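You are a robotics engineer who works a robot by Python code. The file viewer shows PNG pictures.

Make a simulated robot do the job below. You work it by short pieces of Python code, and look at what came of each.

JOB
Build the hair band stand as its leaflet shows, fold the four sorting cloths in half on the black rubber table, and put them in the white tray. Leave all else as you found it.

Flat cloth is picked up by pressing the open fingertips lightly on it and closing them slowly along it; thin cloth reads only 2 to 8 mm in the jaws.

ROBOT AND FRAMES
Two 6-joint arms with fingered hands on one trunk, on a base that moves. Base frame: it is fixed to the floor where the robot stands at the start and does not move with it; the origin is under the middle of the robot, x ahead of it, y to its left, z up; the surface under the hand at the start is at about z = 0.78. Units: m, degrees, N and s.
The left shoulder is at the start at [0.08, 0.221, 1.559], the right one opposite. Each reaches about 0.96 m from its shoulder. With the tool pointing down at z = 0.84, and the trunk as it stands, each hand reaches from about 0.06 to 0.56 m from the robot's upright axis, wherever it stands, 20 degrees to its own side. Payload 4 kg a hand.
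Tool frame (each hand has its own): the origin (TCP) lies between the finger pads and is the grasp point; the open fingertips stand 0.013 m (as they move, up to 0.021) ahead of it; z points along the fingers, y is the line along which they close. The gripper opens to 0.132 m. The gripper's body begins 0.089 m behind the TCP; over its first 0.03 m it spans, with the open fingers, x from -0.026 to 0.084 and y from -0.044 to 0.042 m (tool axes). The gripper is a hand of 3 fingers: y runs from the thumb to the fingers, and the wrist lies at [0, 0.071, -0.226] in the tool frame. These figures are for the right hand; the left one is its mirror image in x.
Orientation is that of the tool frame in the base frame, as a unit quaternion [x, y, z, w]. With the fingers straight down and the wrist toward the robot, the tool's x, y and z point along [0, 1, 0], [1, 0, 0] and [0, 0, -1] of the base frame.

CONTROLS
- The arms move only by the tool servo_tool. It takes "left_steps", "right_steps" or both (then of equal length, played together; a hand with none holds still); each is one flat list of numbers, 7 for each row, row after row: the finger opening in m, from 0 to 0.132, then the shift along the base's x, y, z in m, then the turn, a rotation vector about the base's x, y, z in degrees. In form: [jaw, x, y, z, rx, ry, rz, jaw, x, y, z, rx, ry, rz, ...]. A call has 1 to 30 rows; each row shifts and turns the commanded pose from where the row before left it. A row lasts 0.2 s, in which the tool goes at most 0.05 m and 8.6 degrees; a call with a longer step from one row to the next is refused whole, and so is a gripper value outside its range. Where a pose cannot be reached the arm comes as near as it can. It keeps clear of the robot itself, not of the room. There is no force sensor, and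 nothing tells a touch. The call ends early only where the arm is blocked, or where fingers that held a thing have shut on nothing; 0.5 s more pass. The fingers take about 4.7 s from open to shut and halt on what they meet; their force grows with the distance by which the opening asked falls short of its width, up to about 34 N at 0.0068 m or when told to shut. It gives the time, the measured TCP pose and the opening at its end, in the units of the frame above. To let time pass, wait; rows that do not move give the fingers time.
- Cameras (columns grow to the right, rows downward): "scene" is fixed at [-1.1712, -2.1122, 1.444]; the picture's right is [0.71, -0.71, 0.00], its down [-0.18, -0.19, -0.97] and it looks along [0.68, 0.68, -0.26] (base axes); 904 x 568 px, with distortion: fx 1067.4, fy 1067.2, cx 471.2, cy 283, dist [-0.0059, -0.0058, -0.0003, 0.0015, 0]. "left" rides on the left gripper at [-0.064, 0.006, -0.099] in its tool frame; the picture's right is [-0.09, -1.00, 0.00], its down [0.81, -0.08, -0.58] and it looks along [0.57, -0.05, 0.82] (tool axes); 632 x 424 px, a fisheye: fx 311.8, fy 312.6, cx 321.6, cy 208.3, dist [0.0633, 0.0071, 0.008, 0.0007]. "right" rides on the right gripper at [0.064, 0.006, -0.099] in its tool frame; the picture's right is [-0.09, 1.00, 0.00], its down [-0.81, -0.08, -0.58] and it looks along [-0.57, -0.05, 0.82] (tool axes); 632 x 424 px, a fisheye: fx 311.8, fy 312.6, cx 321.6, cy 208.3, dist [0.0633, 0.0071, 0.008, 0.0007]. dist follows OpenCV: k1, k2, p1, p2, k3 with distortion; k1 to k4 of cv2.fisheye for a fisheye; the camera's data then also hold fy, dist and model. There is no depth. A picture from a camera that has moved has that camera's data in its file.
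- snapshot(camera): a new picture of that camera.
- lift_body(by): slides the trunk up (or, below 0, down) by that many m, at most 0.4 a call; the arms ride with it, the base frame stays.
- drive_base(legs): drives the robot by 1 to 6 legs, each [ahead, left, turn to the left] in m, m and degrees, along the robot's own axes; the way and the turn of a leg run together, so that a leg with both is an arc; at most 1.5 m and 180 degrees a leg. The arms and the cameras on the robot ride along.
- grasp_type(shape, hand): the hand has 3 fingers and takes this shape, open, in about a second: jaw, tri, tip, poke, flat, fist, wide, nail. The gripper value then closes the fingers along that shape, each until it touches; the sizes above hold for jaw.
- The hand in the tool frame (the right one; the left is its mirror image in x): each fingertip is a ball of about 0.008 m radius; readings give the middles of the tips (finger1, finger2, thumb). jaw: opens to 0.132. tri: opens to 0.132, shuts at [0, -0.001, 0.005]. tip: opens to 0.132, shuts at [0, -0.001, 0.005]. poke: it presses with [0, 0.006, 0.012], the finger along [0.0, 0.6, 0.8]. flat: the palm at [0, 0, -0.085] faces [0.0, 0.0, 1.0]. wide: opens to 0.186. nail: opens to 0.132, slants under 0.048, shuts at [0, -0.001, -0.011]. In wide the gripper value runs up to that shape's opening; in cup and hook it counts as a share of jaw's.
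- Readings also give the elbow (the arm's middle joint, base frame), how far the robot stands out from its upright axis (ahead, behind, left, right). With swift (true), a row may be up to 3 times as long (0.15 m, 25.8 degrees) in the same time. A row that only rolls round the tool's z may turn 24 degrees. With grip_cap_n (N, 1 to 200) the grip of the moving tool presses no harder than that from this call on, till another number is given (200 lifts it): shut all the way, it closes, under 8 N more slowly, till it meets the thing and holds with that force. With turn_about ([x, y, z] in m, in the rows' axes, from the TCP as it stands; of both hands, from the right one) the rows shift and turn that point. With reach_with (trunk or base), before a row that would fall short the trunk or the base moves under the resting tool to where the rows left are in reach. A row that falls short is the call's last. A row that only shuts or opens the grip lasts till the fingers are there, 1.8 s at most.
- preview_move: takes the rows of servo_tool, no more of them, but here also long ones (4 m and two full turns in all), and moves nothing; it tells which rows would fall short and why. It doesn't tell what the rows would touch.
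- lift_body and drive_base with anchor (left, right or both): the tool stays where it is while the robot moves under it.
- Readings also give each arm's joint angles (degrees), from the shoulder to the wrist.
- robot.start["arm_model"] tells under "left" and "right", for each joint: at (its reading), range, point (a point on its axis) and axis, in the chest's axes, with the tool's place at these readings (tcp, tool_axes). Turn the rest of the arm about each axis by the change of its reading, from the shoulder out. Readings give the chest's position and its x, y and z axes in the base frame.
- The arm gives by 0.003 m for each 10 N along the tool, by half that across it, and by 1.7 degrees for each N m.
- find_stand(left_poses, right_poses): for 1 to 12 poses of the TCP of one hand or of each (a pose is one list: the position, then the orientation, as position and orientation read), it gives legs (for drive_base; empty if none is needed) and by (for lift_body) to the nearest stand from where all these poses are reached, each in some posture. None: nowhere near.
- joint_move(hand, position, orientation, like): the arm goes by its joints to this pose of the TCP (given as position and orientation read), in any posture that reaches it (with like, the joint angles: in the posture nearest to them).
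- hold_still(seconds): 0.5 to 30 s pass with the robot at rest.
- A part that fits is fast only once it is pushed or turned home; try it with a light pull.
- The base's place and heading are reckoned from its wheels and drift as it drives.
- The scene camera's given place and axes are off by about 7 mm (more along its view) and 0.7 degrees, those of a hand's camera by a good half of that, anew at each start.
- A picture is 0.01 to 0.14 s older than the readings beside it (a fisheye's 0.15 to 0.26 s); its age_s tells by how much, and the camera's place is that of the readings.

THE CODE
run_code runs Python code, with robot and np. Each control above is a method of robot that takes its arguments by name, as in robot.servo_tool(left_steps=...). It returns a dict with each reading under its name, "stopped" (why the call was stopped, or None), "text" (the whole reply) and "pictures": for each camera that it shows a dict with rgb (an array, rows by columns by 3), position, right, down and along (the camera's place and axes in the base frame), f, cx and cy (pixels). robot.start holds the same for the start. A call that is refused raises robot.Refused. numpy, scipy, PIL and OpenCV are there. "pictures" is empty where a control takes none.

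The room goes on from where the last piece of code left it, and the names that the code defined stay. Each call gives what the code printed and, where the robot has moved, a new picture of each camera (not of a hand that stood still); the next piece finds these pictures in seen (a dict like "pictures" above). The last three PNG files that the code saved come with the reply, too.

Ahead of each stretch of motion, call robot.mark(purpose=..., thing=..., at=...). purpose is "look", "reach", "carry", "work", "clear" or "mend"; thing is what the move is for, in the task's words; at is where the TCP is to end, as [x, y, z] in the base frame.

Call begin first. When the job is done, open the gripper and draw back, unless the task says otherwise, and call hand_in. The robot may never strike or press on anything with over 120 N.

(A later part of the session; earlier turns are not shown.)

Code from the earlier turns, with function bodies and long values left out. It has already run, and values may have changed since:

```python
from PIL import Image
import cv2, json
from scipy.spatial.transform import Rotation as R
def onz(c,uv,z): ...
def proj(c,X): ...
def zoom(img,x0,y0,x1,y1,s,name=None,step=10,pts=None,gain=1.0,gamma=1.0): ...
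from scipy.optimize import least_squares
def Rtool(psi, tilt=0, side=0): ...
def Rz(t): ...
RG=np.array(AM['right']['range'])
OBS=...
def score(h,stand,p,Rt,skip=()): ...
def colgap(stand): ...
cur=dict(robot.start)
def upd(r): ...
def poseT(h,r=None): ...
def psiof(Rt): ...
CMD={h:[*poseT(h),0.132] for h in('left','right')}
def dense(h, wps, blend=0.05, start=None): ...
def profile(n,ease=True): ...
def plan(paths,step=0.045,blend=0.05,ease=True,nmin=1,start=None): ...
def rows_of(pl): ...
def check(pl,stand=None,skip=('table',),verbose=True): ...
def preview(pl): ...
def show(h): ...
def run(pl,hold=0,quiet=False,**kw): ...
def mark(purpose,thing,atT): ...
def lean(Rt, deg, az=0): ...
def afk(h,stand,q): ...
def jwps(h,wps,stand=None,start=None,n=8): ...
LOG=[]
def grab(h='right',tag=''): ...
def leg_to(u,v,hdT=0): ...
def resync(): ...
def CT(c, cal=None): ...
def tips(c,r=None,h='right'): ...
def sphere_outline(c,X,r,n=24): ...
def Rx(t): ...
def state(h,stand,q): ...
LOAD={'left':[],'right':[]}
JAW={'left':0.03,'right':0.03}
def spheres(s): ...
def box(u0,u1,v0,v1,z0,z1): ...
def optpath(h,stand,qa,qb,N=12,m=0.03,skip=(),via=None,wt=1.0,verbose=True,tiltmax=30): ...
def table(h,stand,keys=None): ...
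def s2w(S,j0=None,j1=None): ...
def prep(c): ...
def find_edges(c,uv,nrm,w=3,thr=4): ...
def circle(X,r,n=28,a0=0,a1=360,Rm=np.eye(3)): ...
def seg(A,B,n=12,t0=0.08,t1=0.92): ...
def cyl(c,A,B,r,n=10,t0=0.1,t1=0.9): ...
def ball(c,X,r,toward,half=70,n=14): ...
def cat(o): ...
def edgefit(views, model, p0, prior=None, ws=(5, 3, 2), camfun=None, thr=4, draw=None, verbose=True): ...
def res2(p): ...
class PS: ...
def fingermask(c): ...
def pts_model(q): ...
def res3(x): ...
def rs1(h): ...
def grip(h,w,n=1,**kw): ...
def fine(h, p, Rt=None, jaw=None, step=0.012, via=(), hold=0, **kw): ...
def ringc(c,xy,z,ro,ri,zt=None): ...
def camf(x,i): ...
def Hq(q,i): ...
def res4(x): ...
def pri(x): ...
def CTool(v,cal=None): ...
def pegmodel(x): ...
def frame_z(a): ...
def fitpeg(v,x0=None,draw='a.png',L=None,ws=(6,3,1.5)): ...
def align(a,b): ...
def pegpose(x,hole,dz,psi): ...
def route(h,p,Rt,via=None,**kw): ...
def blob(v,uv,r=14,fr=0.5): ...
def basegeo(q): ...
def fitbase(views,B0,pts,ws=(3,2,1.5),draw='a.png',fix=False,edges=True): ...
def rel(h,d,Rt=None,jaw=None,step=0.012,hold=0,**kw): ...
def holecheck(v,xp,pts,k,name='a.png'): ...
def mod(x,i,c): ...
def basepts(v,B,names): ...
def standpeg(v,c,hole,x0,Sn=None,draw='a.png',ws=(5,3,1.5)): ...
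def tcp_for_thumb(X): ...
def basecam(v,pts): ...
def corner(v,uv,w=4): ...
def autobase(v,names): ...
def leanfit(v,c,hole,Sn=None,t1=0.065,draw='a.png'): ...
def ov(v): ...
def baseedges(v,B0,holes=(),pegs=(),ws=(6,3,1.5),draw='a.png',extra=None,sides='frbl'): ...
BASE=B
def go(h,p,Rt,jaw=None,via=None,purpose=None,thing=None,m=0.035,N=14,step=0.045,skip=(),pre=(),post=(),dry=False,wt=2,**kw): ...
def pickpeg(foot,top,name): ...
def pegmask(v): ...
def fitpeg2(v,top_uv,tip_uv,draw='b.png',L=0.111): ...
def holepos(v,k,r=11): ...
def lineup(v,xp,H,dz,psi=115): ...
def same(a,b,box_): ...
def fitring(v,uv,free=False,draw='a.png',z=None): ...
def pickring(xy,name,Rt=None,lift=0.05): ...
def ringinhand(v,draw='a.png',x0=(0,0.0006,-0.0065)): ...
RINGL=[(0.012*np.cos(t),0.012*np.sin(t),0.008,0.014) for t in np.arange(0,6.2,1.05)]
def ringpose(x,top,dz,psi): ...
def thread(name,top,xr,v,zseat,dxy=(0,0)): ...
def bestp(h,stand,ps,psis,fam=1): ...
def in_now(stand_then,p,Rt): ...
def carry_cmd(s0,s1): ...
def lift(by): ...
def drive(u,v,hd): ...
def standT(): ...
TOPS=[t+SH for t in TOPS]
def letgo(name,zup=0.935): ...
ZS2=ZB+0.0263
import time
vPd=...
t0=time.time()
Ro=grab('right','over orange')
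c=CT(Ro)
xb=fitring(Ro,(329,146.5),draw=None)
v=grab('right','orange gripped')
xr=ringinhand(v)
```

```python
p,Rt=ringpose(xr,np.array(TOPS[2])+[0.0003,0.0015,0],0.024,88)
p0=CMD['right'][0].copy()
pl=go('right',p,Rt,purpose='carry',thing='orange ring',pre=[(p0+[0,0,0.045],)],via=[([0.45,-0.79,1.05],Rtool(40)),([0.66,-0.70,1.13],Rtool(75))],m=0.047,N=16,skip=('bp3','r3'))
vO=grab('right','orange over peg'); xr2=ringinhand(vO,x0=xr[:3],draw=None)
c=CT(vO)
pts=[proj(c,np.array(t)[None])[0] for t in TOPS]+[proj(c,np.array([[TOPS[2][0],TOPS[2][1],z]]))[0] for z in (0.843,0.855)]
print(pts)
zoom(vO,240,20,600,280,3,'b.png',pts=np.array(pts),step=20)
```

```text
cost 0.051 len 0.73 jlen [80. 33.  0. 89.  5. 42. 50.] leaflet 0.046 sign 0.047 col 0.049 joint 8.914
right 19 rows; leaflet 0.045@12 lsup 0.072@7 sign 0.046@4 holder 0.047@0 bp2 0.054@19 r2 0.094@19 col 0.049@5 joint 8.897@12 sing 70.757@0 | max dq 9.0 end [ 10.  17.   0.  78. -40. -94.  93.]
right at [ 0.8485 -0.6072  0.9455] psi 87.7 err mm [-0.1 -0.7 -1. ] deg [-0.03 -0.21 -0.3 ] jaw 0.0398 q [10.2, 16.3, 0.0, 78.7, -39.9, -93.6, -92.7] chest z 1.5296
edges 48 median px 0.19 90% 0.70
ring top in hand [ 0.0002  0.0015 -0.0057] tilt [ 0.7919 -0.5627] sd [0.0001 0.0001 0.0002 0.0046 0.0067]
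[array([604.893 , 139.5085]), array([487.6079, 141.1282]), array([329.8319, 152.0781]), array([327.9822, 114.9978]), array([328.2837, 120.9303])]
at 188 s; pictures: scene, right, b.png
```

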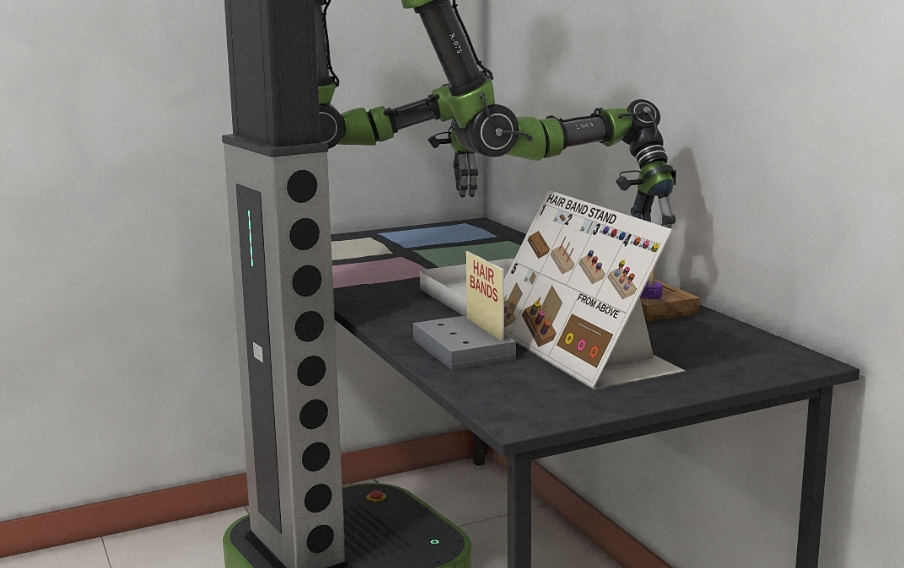

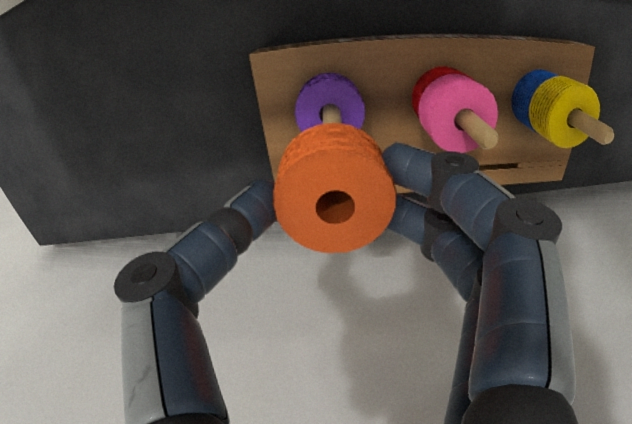

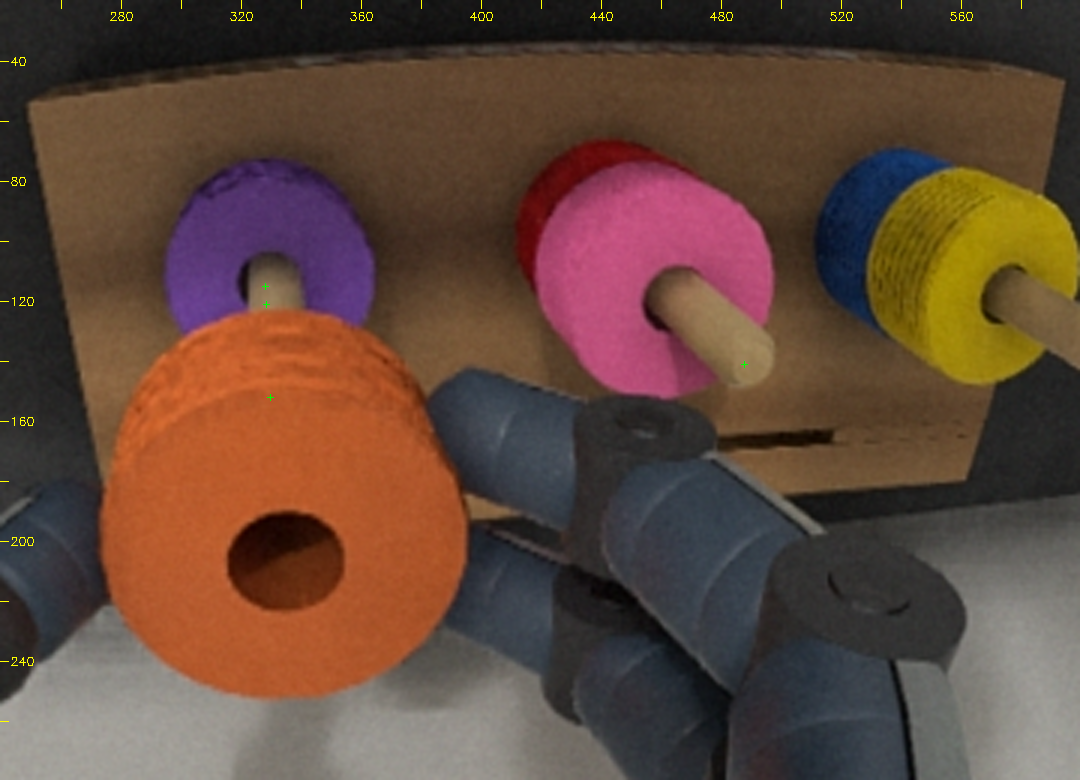

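```python
d2=onz(c,np.array([[489,139.8]]),0.902)[0]-np.array(TOPS[1]); print(d2)
v3=thread('orange ring',TOPS[2],xr2,vO,ZS2,(0.0,0.0011))
if v3 is not None:
    a,b=letgo('orange ring'); LOAD['right']=[]; JAW['right']=0.05; vOd=b
```

```text
[-0.0007  0.0007  0.    ]
peg top - ring bottom [ 0.0008  0.0003 -0.0227]
right at [ 0.8491 -0.607   0.9139] psi 87.7 err mm [-0.3 -0.8 -1. ] deg [-0.02 -0.32 -0.3 ] jaw 0.0398 q [10.2, 16.8, 0.0, 72.8, -39.8, -89.4, -89.2] chest z 1.5296
ring shift [0 0] 0.99536085 deflection [-0.0002 -0.0001  0.0001]
right 5 rows; leaflet 0.044@5 base 0.025@5 bp3 -0.011@5 bp2 0.013@5 bp1 0.098@5 r1 0.088@5 r2 0.028@5 r3 -0.001@5 joint 25.555@0 reach 0.065@5 sing 82.141@5 | max dq 3.0 end [ 10.  19.   0.  61. -40. -82.  83.]
right at [ 0.8493 -0.6071  0.8627] psi 87.7 err mm [-0.2 -1.  -1.6] deg [ 0.1 -0.3 -0.3] jaw 0.04 q [10.2, 18.7, 0.0, 61.3, -40.2, -82.0, -83.0] chest z 1.5296
seat deflection [-0.     -0.0003 -0.0005]
grip 0.0486 [[0.0121, 0.0317, 0.0047], [-0.0117, 0.0318, 0.0058], [0.0002, -0.0326, 0.0038]] None [ 0.8494 -0.6072  0.863 ]
right at [ 0.849  -0.6072  0.9341] psi 87.7 err mm [-0.5 -1.1 -0.9] deg [ 0.1 -0.3 -0.3] jaw 0.0486 q [10.2, 16.4, 0.0, 76.7, -39.8, -92.0, -91.4] chest z 1.5296
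at 193 s; pictures: scene, right
```

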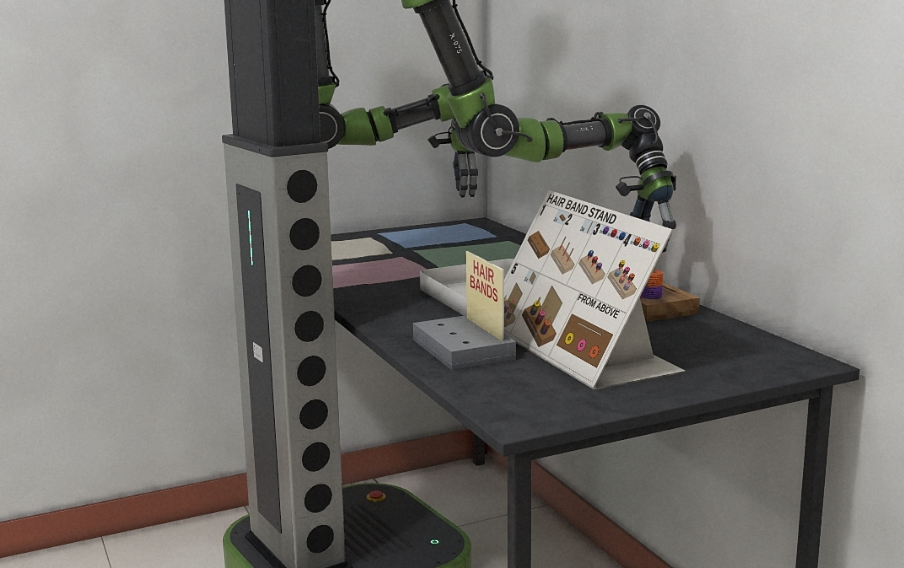

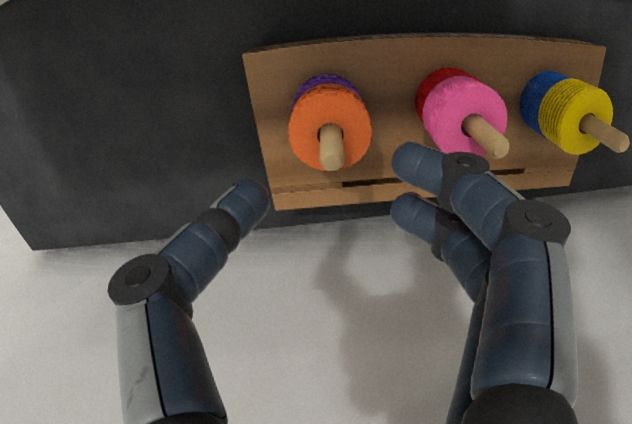

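```python
print([(i,l['cam'],l['tag']) for i,l in enumerate(LOG)])
sc=grab('scene','rings done')
zoom(sc,440,170,700,400,4,'a.png',step=20)
print(BASE)
print(RG)
```

```text
[(0, 'right', 'start2'), (1, 'left', 'start2'), (2, 'right', 'stand'), (3, 'left', 'stand'), (4, 'scene', ''), (5, 'right', 'standA'), (6, 'left', 'standA'), (7, 'right', 'topeg'), (8, 'right', 'abovepeg1'), (9, 'right', 'atpeg1'), (10, 'right', 'grip1'), (11, 'right', 'released'), (12, 'scene', ''), (13, 'right', 'released2'), (14, 'scene', ''), (15, 'right', 'grip1b'), (16, 'right', 'peg1up'), (17, 'scene', ''), (18, 'right', 'overh3'), (19, 'right', 'nearh3'), (20, 'right', 'in3'), (21, 'scene', ''), (22, 'right', 'off3'), (23, 'scene', ''), (24, 'right', 'off3open'), (25, 'scene', ''), (26, 'right', 'touch3'), (27, 'right', 'press3'), (28, 'scene', ''), (29, 'right', 'press3b'), (30, 'scene', ''), (31, 'right', 'regrip3'), (32, 'right', 'pull0'), (33, 'right', 'pull1'), (34, 'right', 'done3'), (35, 'right', 'abovepeg2'), (36, 'right', 'peg2up'), (37, 'right', 'overh2'), (38, 'right', 'nearh2'), (39, 'right', 'inh2'), (40, 'right', 'bottomh2'), (41, 'right', 'openh2'), (42, 'right', 'doneh2'), (43, 'right', 'abovepeg3'), (44, 'right', 'peg3up'), (45, 'right', 'overh1'), (46, 'right', 'nearh1'), (47, 'right', 'inh1'), (48, 'right', 'bottomh1'), (49, 'right', 'openh1'), (50, 'right', 'doneh1'), (51, 'right', 'aboveblue'), (52, 'right', 'blueup'), (53, 'right', 'blueover'), (54, 'right', 'blue ring thread'), (55, 'right', 'blue ring seat'), (56, 'right', 'blue ring open'), (57, 'right', 'blue ring done'), (58, 'right', 'abovered'), (59, 'right', 'redup'), (60, 'right', 'redover'), (61, 'right', 'red ring thread'), (62, 'right', 'red seat'), (63, 'right', 'red ring open'), (64, 'right', 'red ring done'),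 (65, 'right', 'abovepurple'), (66, 'right', 'atpurple'), (67, 'right', 'purpleup'), (68, 'right', 'purpleover'), (69, 'right', 'purple ring thread'), (70, 'right', 'purple ring seat'), (71, 'right', 'purple ring open'), (72, 'right', 'purple ring done'), (73, 'right', 'aboveyellow'), (74, 'scene', ''), (75, 'right', 'yellowup'), (76, 'right', 'yellowover'), (77, 'right', 'yellow ring thread'), (78, 'right', 'yellow ring seat'), (79, 'right', 'yellow ring open'), (80, 'right', 'yellow ring done'), (81, 'right', 'abovepink'), (82, 'right', 'pink gripped'), (83, 'right', 'pink over peg'), (84, 'right', 'pink ring thread'), (85, 'right', 'pink ring seat'), (86, 'right', 'pink ring open'), (87, 'right', 'pink ring done'), (88, 'right', 'over orange'), (89, 'right', 'orange gripped'), (90, 'right', 'orange over peg'), (91, 'right', 'orange ring thread'), (92, 'right', 'orange ring seat'), (93, 'right', 'orange ring open'), (94, 'right', 'orange ring done')]
{'h2': array([ 0.8511, -0.522 ]), 'zb': np.float64(0.8160721497106617), 'ba': np.float64(-0.029321531433504737), 'sp': np.float64(0.08524685448896013), 'uf': -0.0447, 'ub': 0.0852, 'hw': 0.1403, 'rh': np.float64(0.0064)}
[[-107.  107.]
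 [ -66.  124.]
 [   0.    0.]
 [   2.  147.]
 [-164.  164.]
 [-115.  115.]
 [-172.  172.]]
at 193 s; pictures: a.png
```

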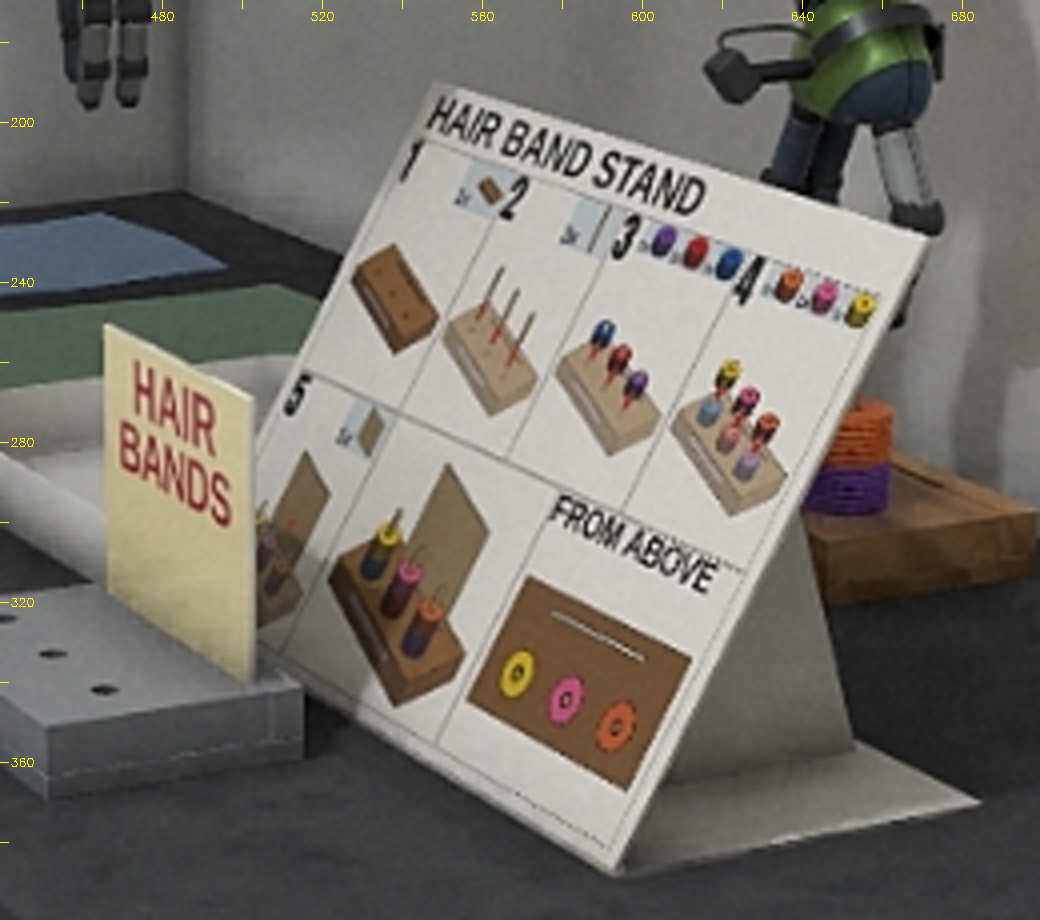

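```python
print({k:(np.round(b[0],3),np.round(b[2],3)) for k,b in OBS.items()})
def Rs(psi,side): return R.from_rotvec([np.radians(side),0,0]).as_matrix()@Rtool(psi)
JAW['right']=0.025; JAW['left']=0.03
SK=('table','holder','base','tray','sign')
for st in [standT(),(0.246,-0.07,1.50,0),(0.246,-0.02,1.50,0),(0.246,-0.15,1.53,0)]:
    print('==',np.round(st,3))
    for side in (-45,-30,-15,0,15,30,45):
        o=[]
        for p in ([0.437,-0.646,0.94],[0.437,-0.646,0.99],[0.915,-0.525,0.94],[0.915,-0.525,1.0]):
            sc_,s,k=score('right',st,p,Rs(180,side),skip=SK)
            o.append('%4d %-5s q7 %4d'%(sc_*1000,k[:5],s['q'][6] if s else 0))
        print(side,' | '.join(o))
```

```text
{'leaflet': (array([ 0.579, -0.723,  0.913]), array([0.152, 0.21 , 0.003])), 'lsup': (array([ 0.646, -0.719,  0.87 ]), array([0.105, 0.11 , 0.018])), 'wall': (array([1.501, 0.003, 1.   ]), array([0.5, 3. , 2. ])), 'lwall': (array([0.001, 0.953, 1.   ]), array([3. , 0.5, 2. ])), 'sign': (array([ 0.439, -0.643,  0.881]), array([0.004, 0.079, 0.071])), 'table': (array([ 0.62, -0.33,  0.76]), array([0.357, 0.745, 0.021])), 'tray': (array([ 0.616, -0.357,  0.804]), array([0.125, 0.14 , 0.023])), 'holder': (array([ 0.394, -0.645,  0.798]), array([0.067, 0.096, 0.017])), 'base': (array([ 0.874, -0.522,  0.798]), array([0.067, 0.143, 0.018])), 'bp3': (array([ 0.847, -0.607,  0.852]), array([0.007, 0.007, 0.052])), 'bp2': (array([ 0.851, -0.522,  0.852]), array([0.007, 0.007, 0.052])), 'bp1': (array([ 0.854, -0.437,  0.852]), array([0.007, 0.007, 0.052])), 'r1': (array([ 0.854, -0.436,  0.834]), array([0.024, 0.024, 0.034])), 'r2': (array([ 0.851, -0.522,  0.822]), array([0.024, 0.024, 0.021])), 'r3': (array([ 0.848, -0.606,  0.822]), array([0.024, 0.024, 0.021]))}
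== [ 0.252 -0.313  1.53   8.2  ]
-45   32 joint q7  108 |   19 joint q7  112 |   25 wall  q7  156 |   14 joint q7  167
-30   27 joint q7  -61 |   16 joint q7  -67 |   19 joint q7  165 |   -1 joint q7  172
-15   33 joint q7  -74 |   26 joint q7  -79 |   -3 joint q7  173 |  -14 joint q7  176
0   30 joint q7  -89 |   30 joint q7  -94 |  -21 joint q7 -179 |  -22 joint q7 -179
15   28 joint q7 -101 |   20 joint q7 -106 |    0 joint q7 -171 |  -11 joint q7 -175
30    6 joint q7 -111 |  -11 joint q7 -118 |   22 joint q7 -164 |    1 joint q7 -171
45  -16 joint q7 -120 |  -32 joint q7 -127 |   25 wall  q7 -155 |   17 joint q7 -166
== [ 0.246 -0.07   1.5    0.   ]
-45   22 col   q7  -65 |   21 col   q7  -72 |  -17 joint q7 -177 |   12 joint q7 -167
-30   34 col   q7  -81 |   35 col   q7  -87 |   24 joint q7 -163 |   25 wall  q7 -159
-15   62 col   q7  -93 |   68 col   q7  -99 |   25 wall  q7 -155 |   25 wall  q7 -155
0   56 joint q7 -103 |   37 joint q7 -108 |   25 wall  q7 -149 |   25 wall  q7 -153
15   26 joint q7 -111 |    9 joint q7 -117 |   25 wall  q7 -144 |   25 wall  q7 -151
30    7 joint q7 -117 |   -9 joint q7 -124 | -1000 reach q7    0 |   25 wall  q7 -146
45   -3 joint q7 -121 |  -20 joint q7 -129 | -1000 reach q7    0 | -1000 reach q7    0
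== [ 0.246 -0.02   1.5    0.   ]
-45   36 col   q7  -65 |   35 col   q7  -72 |   -1 joint q7 -172 |   25 wall  q7 -162
-30   58 col   q7  -81 |   61 col   q7  -87 |   25 wall  q7 -157 |   25 wall  q7 -154
-15   70 joint q7  -93 |   70 joint q7  -98 |   25 wall  q7 -148 |   25 wall  q7 -150
0   56 joint q7 -102 |   38 joint q7 -107 |   25 wall  q7 -143 |   25 wall  q7 -147
15   30 joint q7 -109 |   13 joint q7 -115 |   22 reach q7 -135 |   25 wall  q7 -145
30   14 joint q7 -114 |   -3 joint q7 -121 | -1000 reach q7    0 |    0 reach q7 -133
45    9 joint q7 -115 |  -11 joint q7 -123 | -1000 reach q7    0 | -1000 reach q7    0
== [ 0.246 -0.15   1.53   0.   ]
-45  -14 col   q7  -61 |  -18 col   q7  -69 |   13 joint q7  167 |  -22 joint q7  179
-30    9 col   q7  -78 |    8 col   q7  -84 |  -16 joint q7 -177 |    2 joint q7 -171
-15   28 col   q7  -90 |   28 col   q7  -96 |   16 joint q7 -166 |   20 joint q7 -165
0   48 col   q7 -101 |   51 col   q7 -106 |   25 wall  q7 -158 |   25 wall  q7 -161
15   38 joint q7 -109 |   19 joint q7 -115 |   25 wall  q7 -151 |   25 wall  q7 -157
30   13 joint q7 -116 |   -3 joint q7 -123 |   25 wall  q7 -142 |   25 wall  q7 -153
45   -2 joint q7 -122 |  -18 joint q7 -129 | -1000 reach q7    0 |   20 reach q7 -144
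at 193 s; pictures: none, as the robot has not moved
```

```python
CL={'beige':(0.29,0.578,0.135,0.345),'blue':(0.612,0.893,0.17,0.375),'green':(0.62,0.896,-0.085,0.125),'pink':(0.293,0.57,-0.12,0.08)}
JAW['right']=0.04; JAW['left']=0.04
def scan(name,st,h,psis,inset=0.035,tl=0):
    u0,u1,v0,v1=CL[name]; v=v1-inset if h=='left' else v0+inset; o=[]
    for psi in psis:
        rr=[score(h,st,[u,v,z],lean(Rtool(psi),tl),skip=('table',)) for u,z in ((u0+0.01,0.793),((u0+u1)/2,0.92),(u1-0.01,0.793))]
        fam=set(np.sign(r[1]['q'][6]) for r in rr if r[1]); r=min(rr,key=lambda t:t[0])
        big=max(abs(r_[1]['q'][6]) for r_ in rr if r_[1]) if r[1] else 0
        if r[0]>0.005 and (len(fam)==1 or big<90): o.append('%s%d:%d%s'%('+' if r[1]['q'][6]>0 else '-',psi,r[0]*1000,r[2][:2]))
    return ' '.join(o)
PS_=list(range(-45,46,15))+list(range(135,226,10))
for name,sts in {'green':[(0.246,0.02,1.50,0),(0.246,0.02,1.58,0)],'blue':[(0.246,0.11,1.50,0),(0.22,0.11,1.5,20),(0.246,0.11,1.58,0)],'pink':[(0.0,-0.02,1.50,0),(-0.05,-0.02,1.50,0),(0.0,-0.02,1.58,0)],'beige':[(0.0,0.11,1.50,0),(0.0,0.11,1.5,20),(0.0,0.11,1.58,20)]}.items():
    for st in sts:
        print(name,st,'colgap %.3f'%colgap(st))
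        for h in ('left','right'): print('   ',h,scan(name,st,h,PS_))
```

```text
green (0.246, 0.02, 1.5, 0) colgap 0.070
    left -135:24re -145:26jo +175:32jo +185:32re +195:23re +205:12re
    right +155:12re +165:23re +175:32re +185:32jo -215:26jo -225:24re
green (0.246, 0.02, 1.58, 0) colgap 0.070
    left 
    right 
blue (0.246, 0.11, 1.5, 0) colgap 0.070
    left -135:15lw -145:19lw -155:22co -165:20co +195:27lw +205:31lw +215:28lw +225:27lw
    right 
blue (0.22, 0.11, 1.5, 20) colgap 0.052
    left 
    right +165:5re +175:18re +185:27re +195:34re
blue (0.246, 0.11, 1.58, 0) colgap 0.070
    left 
    right 
pink (0.0, -0.02, 1.5, 0) colgap 0.316
    left -135:41jo +175:48jo +185:80co +195:82co +205:86co +215:90co +225:71jo
    right +135:71jo +145:88tr +155:83tr +165:80tr +175:78tr +185:48jo -225:41jo
pink (-0.05, -0.02, 1.5, 0) colgap 0.366
    left -135:65re -145:8jo +175:40jo +185:71re +195:62re +205:50re +215:36re +225:20re
    right +135:20re +145:36re +155:50re +165:62re +175:71re +185:40jo -215:8jo -225:65re
pink (0.0, -0.02, 1.58, 0) colgap 0.316
    left -135:11re +165:8jo +175:19re +185:13re +195:5re
    right +165:5re +175:13re +185:19re +195:8jo -225:11re
beige (0.0, 0.11, 1.5, 0) colgap 0.316
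    left -155:10co -165:22co +185:10lw
    right +155:15re +165:30re +175:43re +185:53re +195:60re +205:7jo
beige (0.0, 0.11, 1.5, 20) colgap 0.272
    left -135:18lw -145:22lw -155:23lw -165:17jo +185:9lw +195:6lw +225:6lw
    right --45:23jo +135:40jo +145:58jo +155:77jo +165:84co +175:80co +185:76co +195:57jo
beige (0.0, 0.11, 1.58, 20) colgap 0.272
    left 
    right +155:8re +165:21re +175:32re +185:40re +195:37si +205:21jo
at 193 s; pictures: none, as the robot has not moved
```

```python
JAW['left']=0.025
res=[]
for u in (0.2,0.225,0.25):
  for v in (-0.25,-0.312,-0.36,-0.42):
    for hd in (8.2,0,-10,-20,-30):
      for z in (1.53,1.49):
        st=(u,v,z,hd)
        if colgap(st)<0.04: continue
        rr=[score('left',st,p,Rtool(180),skip=SK+('wall',)) for p in ([0.437,-0.646,0.94],[0.437,-0.646,1.0],[0.915,-0.525,0.94],[0.915,-0.525,1.06])]
        r=min(rr,key=lambda t:t[0])
        if r[0]>0.02: res.append((round(r[0],3),r[2],st,round(colgap(st),3),[int(x[1]['q'][6]) for x in rr]))
for r in res: print(r)
print(cur['robot x, y, heading'], {k:v for k,v in cur.items() if 'stand' in k or 'out' in k})
```

```text
(np.float64(0.023), 'reach', (0.2, -0.25, 1.49, -30), np.float64(0.05), [92, 98, 123, 136])
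(np.float64(0.022), 'reach', (0.2, -0.312, 1.49, -20), np.float64(0.072), [96, 102, 127, 140])
(np.float64(0.04), 'bp2', (0.2, -0.312, 1.53, -30), np.float64(0.05), [91, 97, 129, 140])
(np.float64(0.026), 'joint', (0.2, -0.312, 1.49, -30), np.float64(0.05), [95, 101, 134, 143])
(np.float64(0.033), 'reach', (0.2, -0.36, 1.53, -20), np.float64(0.072), [94, 100, 130, 142])
(np.float64(0.03), 'joint', (0.2, -0.36, 1.49, -20), np.float64(0.072), [98, 105, 136, 145])
(np.float64(0.034), 'joint', (0.2, -0.36, 1.53, -30), np.float64(0.05), [92, 99, 136, 145])
(np.float64(0.035), 'joint', (0.2, -0.42, 1.49, -10), np.float64(0.095), [103, 109, 140, 149])
(np.float64(0.039), 'joint', (0.2, -0.42, 1.53, -20), np.float64(0.072), [96, 102, 140, 149])
(np.float64(0.024), 'joint', (0.2, -0.42, 1.49, -20), np.float64(0.072), [100, 107, 144, 151])
(np.float64(0.029), 'joint', (0.2, -0.42, 1.53, -30), np.float64(0.05), [93, 100, 144, 151])
(np.float64(0.032), 'joint', (0.225, -0.312, 1.49, -20), np.float64(0.047), [94, 100, 129, 140])
(np.float64(0.035), 'joint', (0.225, -0.36, 1.49, -10), np.float64(0.07), [98, 104, 132, 142])
(np.float64(0.039), 'joint', (0.225, -0.36, 1.53, -20), np.float64(0.047), [92, 98, 132, 142])
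(np.float64(0.024), 'joint', (0.225, -0.36, 1.49, -20), np.float64(0.047), [96, 102, 136, 145])
(np.float64(0.024), 'reach', (0.225, -0.42, 1.49, 0), np.float64(0.091), [103, 110, 136, 147])
(np.float64(0.04), 'bp2', (0.225, -0.42, 1.53, -10), np.float64(0.07), [96, 103, 136, 146])
(np.float64(0.028), 'joint', (0.225, -0.42, 1.49, -10), np.float64(0.07), [100, 107, 141, 149])
(np.float64(0.032), 'joint', (0.225, -0.42, 1.53, -20), np.float64(0.047), [93, 100, 140, 148])
(np.float64(0.032), 'reach', (0.25, -0.36, 1.53, -10), np.float64(0.045), [92, 98, 127, 140])
(np.float64(0.03), 'joint', (0.25, -0.36, 1.49, -10), np.float64(0.045), [96, 102, 133, 142])
(np.float64(0.022), 'reach', (0.25, -0.42, 1.53, 0), np.float64(0.066), [97, 103, 132, 144])
(np.float64(0.033), 'joint', (0.25, -0.42, 1.49, 0), np.float64(0.066), [101, 107, 138, 147])
(np.float64(0.037), 'joint', (0.25, -0.42, 1.53, -10), np.float64(0.045), [94, 100, 137, 146])
(np.float64(0.022), 'joint', (0.25, -0.42, 1.49, -10), np.float64(0.045), [98, 105, 141, 148])
[0.1364, -0.3738, -10.7] {'stands out': [0.61, 0.29, 0.31, 0.45], "left joints allow a turn about the tool's z of": [70.0, -10.0], "right joints allow a turn about the tool's z of": [40.0, -70.0]}
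at 193 s; pictures: none, as the robot has not moved
```

```python
st0=standT()
for st in [st0,(st0[0],st0[1],1.49,st0[3]),(st0[0],st0[1],1.57,st0[3]),(st0[0],-0.36,1.53,st0[3]),(0.25,-0.38,1.53,0)]:
  print('==',np.round(st,3))
  for dv in (0,0.04):
    for side in (-35,-45,-55,-65):
        o=[]
        for p in ([0.437,-0.646+dv,0.932],[0.437,-0.646+dv,0.975],[0.915,-0.525+dv,0.932],[0.915,-0.525+dv,0.975]):
            sc_,s,k=score('right',st,p,Rs(180,side),skip=SK+('wall',))
            o.append('%3d %-4s %s'%(sc_*1000,k[:4],' '.join('%d'%x for x in s['q'][[0,1,3,4,5,6]]) if s else 0))
        print(dv,side,' | '.join(o))
```

```text
== [ 0.252 -0.313  1.53   8.2  ]
0 -35  28 join -45 -56 122 -53 -73 119 |  17 join -45 -60 130 -52 -76 123 |  25 bp2  -6 19 64 -45 -55 161 |  12 join -6 18 73 -42 -60 167
0 -45  34 join -77 -50 117 -44 -103 107 |  23 join -77 -53 125 -45 -107 111 |  22 bp2  -9 22 56 -58 -57 155 |  26 join -9 20 66 -53 -61 163
0 -55  10 join -79 -44 110 -45 -111 112 |   0 join -79 -47 119 -47 -115 117 |  20 bp2  -12 27 42 -70 -59 147 |  42 join -12 23 56 -65 -63 157
0 -65  -6 join -79 -39 102 -48 -117 117 | -17 join -79 -42 111 -50 -120 123 | -1000 reac 0 |  51 reac -14 27 43 -77 -65 150
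0.04 -35  44 join -78 -51 122 -42 -99 102 |  33 join -78 -53 130 -43 -103 106 |  31 bp1  -10 21 61 -47 -57 156 |  25 join -10 20 70 -44 -63 163
0.04 -45  19 join -79 -44 116 -44 -108 109 |   7 join -79 -47 124 -45 -112 113 |  29 bp1  -13 25 51 -59 -59 150 |  38 join -13 22 62 -55 -64 159
0.04 -55   0 join -80 -39 109 -46 -114 115 | -11 join -80 -42 117 -48 -118 119 |  27 reac -16 31 35 -71 -62 142 |  54 join -16 26 51 -66 -66 153
0.04 -65 -14 join -80 -34 100 -48 -119 120 | -26 join -80 -37 109 -51 -123 126 | -1000 reac 0 |  26 reac -18 32 34 -77 -68 146
== [ 0.252 -0.313  1.49   8.2  ]
0 -35  18 join -45 -59 130 -53 -76 123 |   9 join -45 -62 137 -52 -79 127 |  14 join -6 18 73 -42 -60 167 |  -2 join -6 18 80 -40 -66 172
0 -45  24 join -77 -53 124 -45 -106 110 |  13 join -77 -56 133 -46 -110 114 |  22 bp2  -9 20 65 -54 -61 162 |   7 join -9 19 74 -51 -66 169
0 -55   0 join -79 -47 118 -47 -114 116 | -10 join -79 -50 126 -49 -118 121 |  20 bp2  -12 23 55 -65 -63 157 |  19 join -12 21 66 -62 -66 165
0 -65 -16 join -79 -42 111 -50 -120 122 | -27 join -79 -45 119 -53 -124 127 |  18 bp2  -14 28 41 -77 -65 149 |  34 join -14 24 55 -73 -68 160
0.04 -35  34 join -78 -53 129 -43 -103 106 |  22 join -78 -55 137 -44 -107 110 |  27 join -10 20 70 -44 -62 162 |  10 join -10 20 77 -42 -68 168
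0.04 -45   8 join -79 -47 123 -45 -112 113 |  -3 join -79 -49 131 -47 -116 117 |  29 bp1  -13 23 61 -55 -64 158 |  19 join -13 21 70 -52 -68 165
0.04 -55 -10 join -80 -41 117 -48 -118 119 | -22 join -80 -44 125 -51 -122 124 |  28 bp1  -16 26 50 -66 -65 153 |  30 join -16 24 61 -63 -69 161
0.04 -65 -25 join -80 -37 109 -51 -123 125 | -36 join -80 -39 117 -55 -127 131 |  21 bp1  -18 33 32 -77 -68 144 |  45 join -18 28 50 -73 -71 156
== [ 0.252 -0.313  1.57   8.2  ]
0 -35  38 join -45 -53 114 -55 -70 115 |  27 join -45 -56 122 -53 -73 119 |  25 bp2  -6 21 54 -50 -49 153 |  30 join -6 19 65 -45 -55 161
0 -45  45 join -77 -47 108 -43 -99 103 |  33 join -77 -50 117 -44 -103 107 |  22 bp2  -9 26 42 -64 -52 144 |  49 join -9 22 56 -57 -57 155
0 -55  22 join -79 -41 101 -44 -107 108 |  10 join -79 -45 111 -45 -111 112 | -1000 reac 0 |  54 reac -12 26 44 -70 -59 147
0 -65   5 join -79 -35 93 -46 -113 113 |  -6 join -79 -39 103 -48 -117 118 | -1000 reac 0 | -1000 reac 0
0.04 -35  53 join -78 -48 113 -42 -96 99 |  44 join -78 -51 122 -42 -100 103 |  31 bp1  -10 24 50 -52 -52 149 |  43 join -10 21 62 -47 -58 157
0.04 -45  31 join -79 -42 107 -42 -104 105 |  18 join -79 -45 116 -44 -108 109 |  28 reac -13 30 35 -65 -54 139 |  61 join -13 25 52 -59 -60 151
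0.04 -55  12 join -80 -36 100 -44 -110 110 |   0 join -80 -39 109 -46 -115 115 | -1000 reac 0 |  31 reac -16 31 36 -71 -62 143
0.04 -65  -2 join -80 -30 91 -46 -115 115 | -14 join -80 -34 101 -49 -119 120 | -1000 reac 0 | -1000 reac 0
== [ 0.252 -0.36   1.53   8.2  ]
0 -35  42 join -78 -49 121 -42 -100 103 |  30 join -78 -52 129 -43 -104 107 |  25 bp2  -11 22 60 -47 -58 156 |  28 join -11 20 70 -44 -63 162
0 -45  17 join -79 -43 115 -44 -109 109 |   5 join -79 -46 124 -45 -113 113 |  22 bp2  -14 25 50 -59 -60 149 |  40 join -14 23 61 -55 -64 158
0 -55  -1 join -80 -38 108 -46 -115 115 | -13 join -80 -41 117 -48 -119 120 |  20 bp2  -17 32 33 -71 -62 140 |  56 join -17 27 50 -66 -66 153
0 -65 -15 join -80 -33 100 -49 -120 120 | -27 join -80 -36 109 -52 -124 126 | -1000 reac 0 |  21 reac -19 34 32 -77 -68 144
0.04 -35  29 join -80 -43 120 -42 -105 105 |  16 join -80 -46 128 -43 -109 109 |  31 bp1  -15 25 56 -49 -60 151 |  40 join -15 23 66 -46 -65 158
0.04 -45   7 join -80 -38 114 -44 -112 111 |  -5 join -80 -40 122 -46 -116 116 |  29 bp1  -18 30 43 -60 -62 145 |  53 join -18 26 56 -57 -67 154
0.04 -55  -8 join -80 -32 106 -47 -117 117 | -21 join -80 -35 115 -50 -122 123 | -1000 reac 0 |  49 reac -20 31 42 -67 -68 148
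0.04 -65 -21 join -80 -27 97 -50 -122 123 | -33 join -80 -30 106 -53 -126 129 | -1000 reac 0 | -1000 reac 0
== [ 0.25 -0.38  1.53  0.  ]
0 -35  66 join -67 -43 120 -49 -90 119 |  55 join -67 -45 128 -49 -94 124 |  25 bp2  -21 31 45 -51 -55 149 |  44 join -21 28 57 -47 -61 157
0 -45  42 join -72 -38 114 -51 -100 122 |  31 join -72 -40 122 -52 -104 127 |   9 reac -24 39 26 -65 -56 138 |  58 bp2  -24 33 45 -58 -63 151
0 -55  21 join -75 -33 106 -54 -107 126 |  10 join -75 -35 115 -56 -111 131 | -1000 reac 0 |   7 reac -26 41 24 -71 -64 141
0 -65   5 join -77 -28 97 -57 -113 130 |  -4 join -77 -30 107 -60 -116 136 | -1000 reac 0 | -1000 reac 0
0.04 -35  51 join -73 -38 118 -48 -97 118 |  38 join -73 -39 126 -48 -102 123 |  31 bp1  -25 36 37 -53 -56 143 |  58 join -25 32 51 -49 -63 152
0.04 -45  26 join -76 -32 111 -50 -106 122 |  14 join -76 -34 119 -52 -110 127 | -1000 reac 0 |  31 reac -28 38 36 -60 -64 145
0.04 -55   9 join -78 -27 103 -53 -111 126 |  -2 join -78 -29 112 -56 -115 132 | -1000 reac 0 | -1000 reac 0
0.04 -65  -4 join -79 -22 94 -57 -116 130 | -14 join -79 -25 103 -60 -119 137 | -1000 reac 0 | -1000 reac 0
at 193 s; pictures: none, as the robot has not moved
```

```python
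for v in (vOd,vPd):
    c_,Hs,B=baseedges(v,BASE,draw=None); v['cfit']=c_; v['B']=B
def orthoB(v,a0,a1,b0,b1,res=0.0002,z=0):
    F,_=basegeo(v['B']); A,Bq=np.meshgrid(np.arange(a1,a0,-res),np.arange(b1,b0,-res),indexing='ij')
    Rb=Rz(v['B']['ba']); X=np.r_[v['B']['h2'],v['B']['zb']+z]+np.stack([A,Bq,0*A],-1).reshape(-1,3)@Rb.T
    uv=proj(v['cfit'],X).reshape(*A.shape,2).astype(np.float32)
    im=cv2.remap(v['rgb'],uv[...,0],uv[...,1],cv2.INTER_CUBIC)
    return im
ims=[]
for v in (vOd,vPd):
    im=orthoB(v,0.045,0.095,-0.10,0.10).copy()
    for a in np.arange(0.05,0.095,0.01): r=int(round((0.095-a)/0.0002)); cv2.line(im,(0,r),(15,r),(255,255,0),1); cv2.putText(im,'%d'%round(a*1000),(18,r+4),0,0.4,(255,255,0),1)
    for b in np.arange(-0.09,0.1,0.01): q=int(round((0.10-b)/0.0002)); cv2.line(im,(q,0),(q,10),(255,255,0),1); cv2.putText(im,'%d'%round(b*1000),(q-10,22),0,0.4,(255,255,0),1)
    ims.append(im)
Image.fromarray(np.vstack(ims)).save('a.png')
zoom(LOG[43],0,0,632,424,1.7,'b.png',step=50); print(LOG[43]['pose'][0],psiof(LOG[43]['pose'][1]))
zoom(LOG[35],0,0,632,424,1.7,'c.png',step=50); print(LOG[35]['pose'][0],psiof(LOG[35]['pose'][1]))
```

```text
edges 66 median px 0.13 90% 0.33
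base [ 0.8499 -0.5207] -1.45
edges 64 median px 0.09 90% 0.33
base [ 0.8501 -0.5202] -1.41
[ 0.3716 -0.7095  0.9351] 82.18942107904564
[ 0.3729 -0.6501  0.9346] 82.18921572026976
at 193 s; pictures: a.png, b.png, c.png
```

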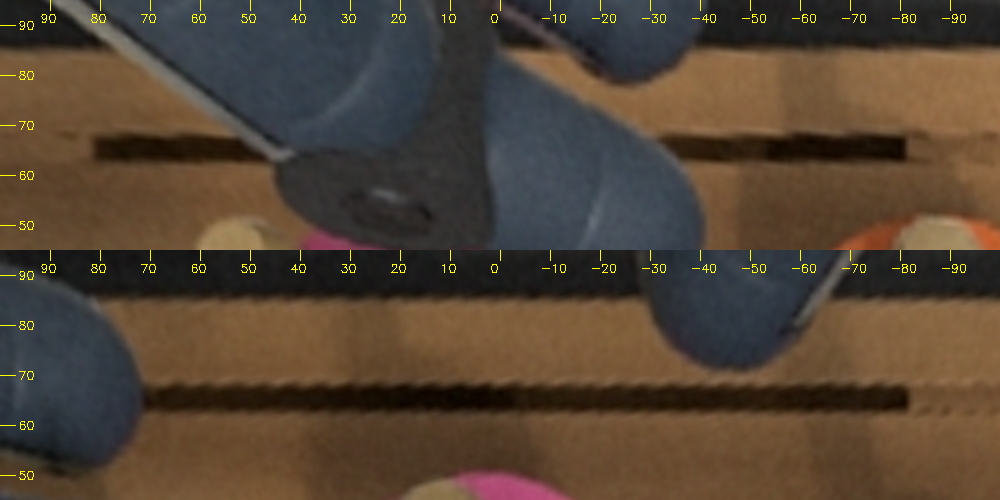

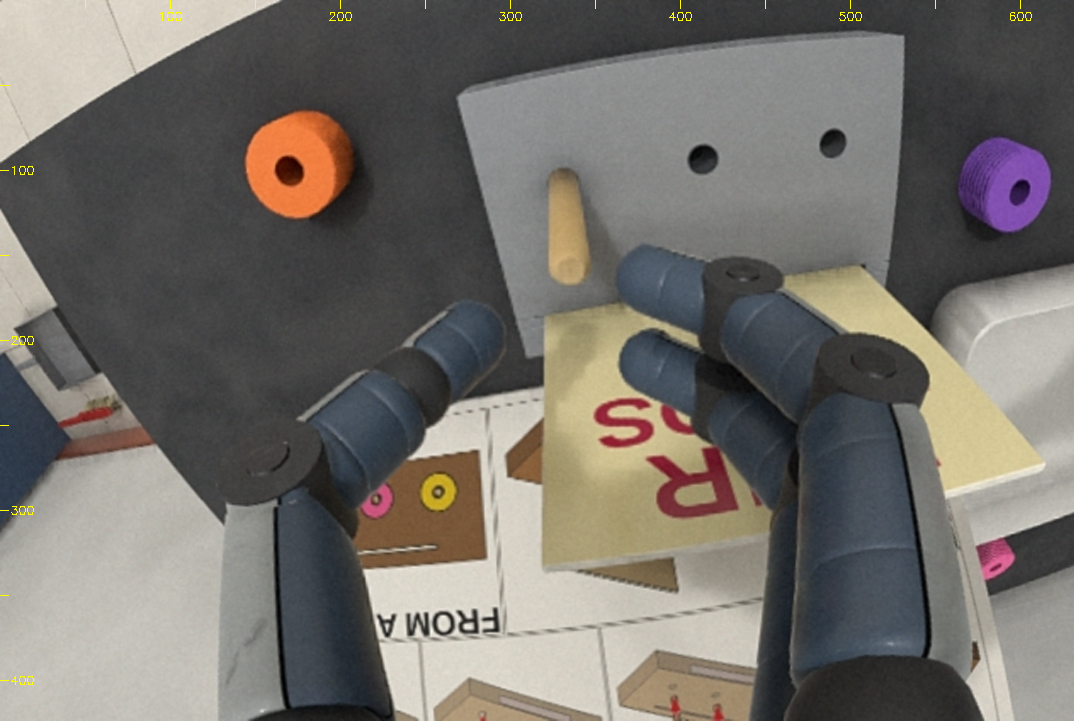

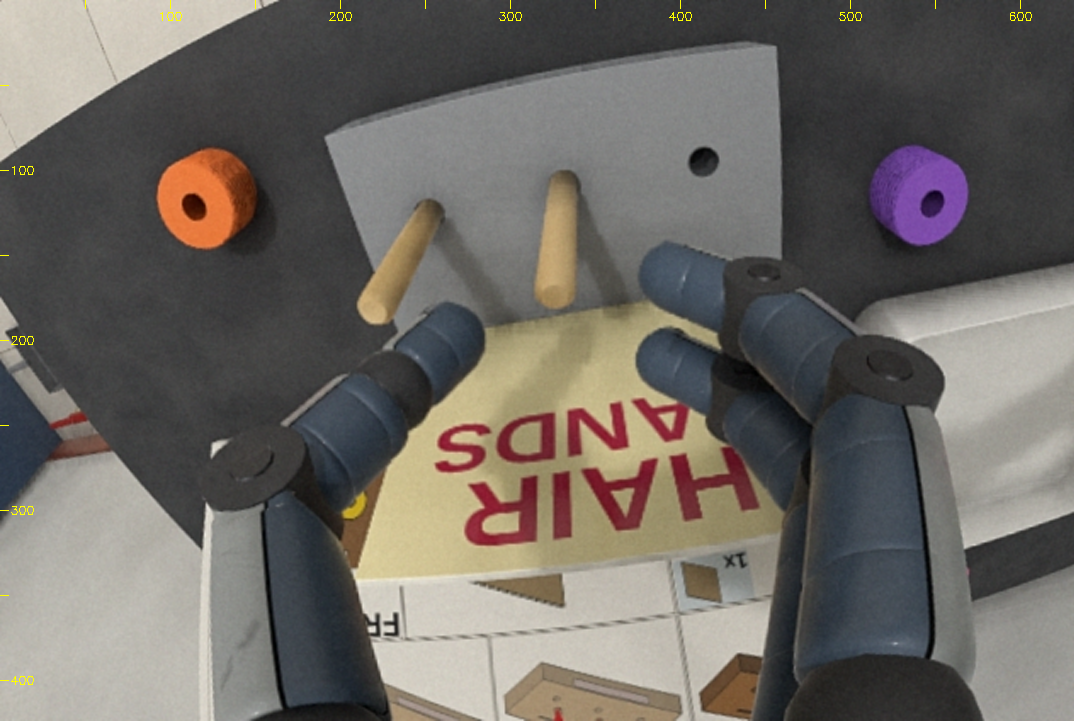

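```python
def signgeo(c0,Rm,w,hh,t):
    # c0: middle of top edge (mid thickness); Rm columns: normal(+u), along(+v), up
    return lambda a,b,z: np.array(c0)+Rm@[a*t/2,b*w/2,-z]
views=[LOG[43],LOG[35],LOG[34] if False else LOG[44]]
for v in views:
    if 'mask' not in v: v['mask']=fingermask(v)
def mod(x,i,c):
    F=signgeo(x[:3],Rz(x[3])@R.from_rotvec([0,x[6],0]).as_matrix(),x[4],0.16,x[5]); hz=x[2]-0.815
    return cat([seg(F(-1,1,0),F(-1,-1,0),24),seg(F(1,1,0),F(1,-1,0),24),seg(F(-1,1,0),F(-1,1,hz),14),seg(F(-1,-1,0),F(-1,-1,hz),14),seg(F(-1,1,hz),F(-1,-1,hz),20)])
def rsx(x):
    F=signgeo(x[:3],Rz(x[3]),x[4],0.16,0.003); hz=x[2]-0.815
    c43,c35=CT(LOG[43]),CT(LOG[35])
    return np.r_[proj(c43,F(-1,-1,hz))[0]-(320,186),proj(c43,F(-1,1,hz))[0]-(508,156.5),proj(c43,F(-1,1,0))[0]-(612,272),proj(c43,F(-1,-1,0))[0]-(319,332.5),proj(c35,F(-1,-1,0))[0]-(210.5,338.5)]
so=least_squares(rsx,[0.437,-0.646,0.952,-0.02,0.158],x_scale=1e-3); print(so.x,np.round(so.fun,1))
x,sd=edgefit(views[:2],mod,np.r_[so.x,0.003,0],prior=lambda x:np.r_[(x[5]-0.003)/0.001,x[6]/0.03],ws=(3,2,1.5),draw='a.png'); print(np.round(x,4),np.round(sd,4))
G=(0.246,0.02,1.49,0)
for st in (G,(0.246,0.02,1.53,0),(0.246,0.0,1.49,0)):
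  for side in (0,-8,-15):
    o=[]
    for p in ([0.437,-0.646,0.937],[0.437,-0.646,1.0],[0.6,-0.40,1.0],[0.915,-0.525,0.937],[0.915,-0.525,1.06]):
        sc_,s,k=score('right',st,p,Rs(180,side),skip=SK+('wall','bp1','bp2','bp3'))
        o.append('%3d %-4s %s'%(sc_*1000,k[:4],' '.join('%d'%x for x in s['q'][[0,1,3,4,5,6]]) if s else 0))
    print(st,side,' | '.join(o))
```

```text
[ 0.4388 -0.6485  0.9505 -0.0273  0.1609] [ 0.9  1.  -1.4  0.9  1.1 -0.3 -0.1 -1.5 -0.6  0.9]
edges 107 median px 0.19 90% 0.68
[ 0.4384 -0.6491  0.9516 -0.0251  0.1607  0.0044  0.0002] [0.0004 0.0001 0.0002 0.0017 0.0004 0.0001 0.0026]
(0.246, 0.02, 1.49, 0) 0  56 join 84 10 91 39 -96 -101 |  33 join 84 12 100 40 -103 -108 |  51 col  44 -12 127 26 -84 -140 |  54 reac 32 40 44 25 -52 -138 |  73 join 32 40 65 20 -71 -147
(0.246, 0.02, 1.49, 0) -8  67 join 84 5 97 38 -90 -97 |  49 join 84 7 105 39 -98 -103 |  30 col  39 -15 129 19 -78 -139 |  74 r1   29 36 50 16 -50 -141 |  74 join 29 37 70 13 -69 -147
(0.246, 0.02, 1.49, 0) -15  68 join 84 1 101 38 -84 -93 |  66 join 84 3 110 38 -92 -99 |  14 col  34 -18 131 12 -72 -140 |  74 r1   27 33 54 8 -47 -143 |  74 join 27 34 73 7 -67 -147
(0.246, 0.02, 1.53, 0) 0  66 join 84 10 85 39 -91 -97 |  48 join 84 10 95 40 -98 -104 |  41 col  44 -13 121 27 -78 -137 |  14 reac 32 45 29 29 -43 -131 |  80 join 32 39 60 21 -66 -145
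(0.246, 0.02, 1.53, 0) -8  67 join 84 5 91 38 -85 -93 |  64 join 84 5 100 38 -93 -99 |  21 col  39 -17 124 19 -71 -137 |  39 reac 29 39 39 19 -41 -137 |  78 join 29 36 65 14 -63 -145
(0.246, 0.02, 1.53, 0) -15  68 join 84 0 95 38 -79 -88 |  68 join 84 1 104 38 -87 -95 |   6 col  34 -20 125 12 -65 -138 |  55 reac 27 35 44 10 -39 -141 |  77 join 27 33 68 7 -61 -146
(0.246, 0.0, 1.49, 0) 0  55 join 84 7 95 39 -96 -102 |  31 join 84 9 103 41 -104 -109 |  38 col  41 -14 129 25 -83 -142 |  72 reac 30 38 49 23 -53 -141 |  67 join 30 38 68 19 -72 -149
(0.246, 0.0, 1.49, 0) -8  68 join 84 2 101 38 -90 -97 |  48 join 84 4 109 39 -98 -104 |  19 col  36 -17 131 17 -76 -142 |  74 r1   27 34 54 15 -51 -143 |  68 join 27 35 73 12 -70 -149
(0.246, 0.0, 1.49, 0) -15  69 join 83 -1 104 38 -84 -93 |  65 join 83 0 113 37 -93 -100 |   7 col  30 -20 132 9 -70 -144 |  74 r1   25 32 58 7 -48 -146 |  68 join 25 33 76 5 -68 -149
at 193 s; pictures: a.png
```

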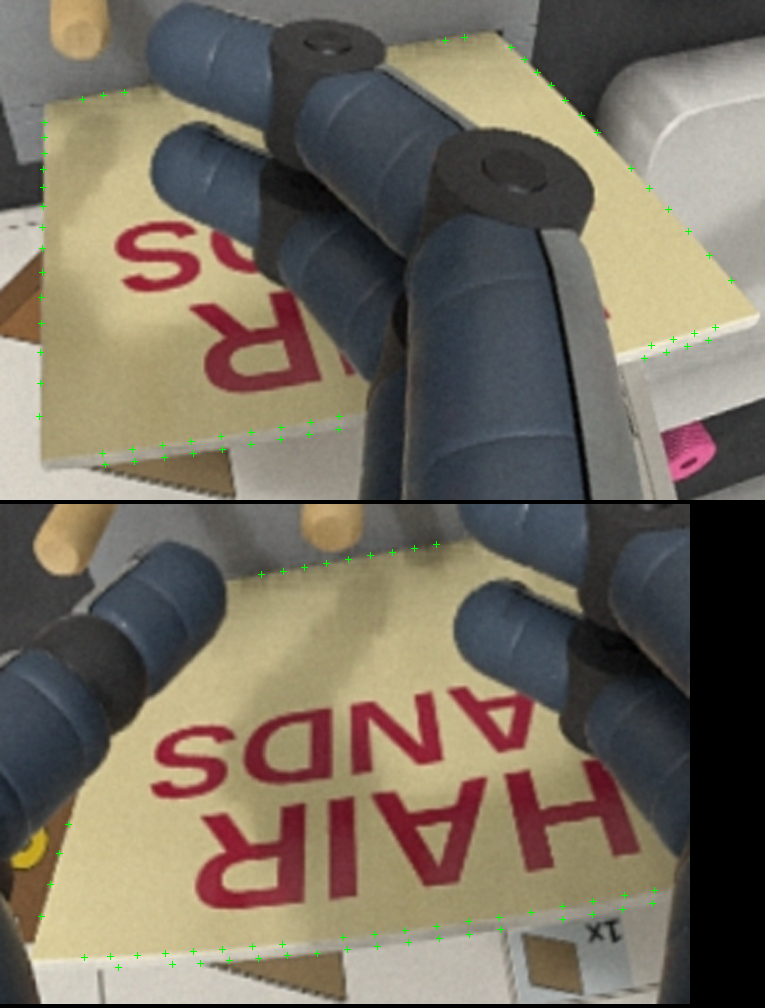

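```python
print(poseT('right')[0], standT())
SIGN=dict(c=np.array([0.4384+0.0013,-0.6491+0.0033,0.9516]),yaw=-0.0251)
p=np.array([0.835,-0.60,1.03]); mark('clear','orange ring',p)
pl=plan({'right':[(CMD['right'][0]+[0,0,0.03],),(p,Rtool(88),0.04)]},step=0.04,blend=0.02); check(pl); run(pl)
mark('reach','sign',[0.785,-0.35,0.99])
drive(0.246,0.02,0); lift(-0.04)
vG=grab('right','at G'); vGl=grab('left','at G'); print(cur['stands out'])
```

```text
[ 0.849  -0.6072  0.9341] (0.25234553063764464, -0.3127514354074011, 1.5296, 8.2)
right 3 rows; leaflet 0.066@0 bp3 0.025@0 bp2 0.046@0 r2 0.085@0 r3 0.079@0 joint 9.801@3 sing 92.138@0 | max dq 6.0 end [   9.   16.    0.   93.  -41. -105.  102.]
right at [ 0.8351 -0.6013  1.0292] psi 87.7 err mm [ 0.1 -1.3 -0.8] deg [-0.  -0.  -0.3] jaw 0.04 q [9.4, 15.8, 0.0, 93.4, -41.8, -105.2, -101.9] chest z 1.5296
drive None [ 0.2508  0.0032  1.5296 -0.4   ]
right at [ 0.7831 -0.3682  1.0284] psi 79.0 err mm [-0.9 -0.2 -1.6] deg [ 0.11  0.12 -0.41] jaw 0.0412 q [9.4, 15.7, 0.0, 93.5, -41.8, -105.3, -101.9] chest z 1.5296
left at [0.6785 0.1522 0.9828] psi -110.4 err mm [0.4 1.  0.4] deg [ 0.11 -0.    0.08] jaw 0.06 q [-22.9, -4.4, 0.0, 110.1, -41.3, -103.8, -98.0] chest z 1.5296
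lift None [ 0.2508  0.0073  1.4896 -0.4   ]
[0.6, 0.29, 0.31, 0.44]
at 198 s; pictures: scene, right, left
```

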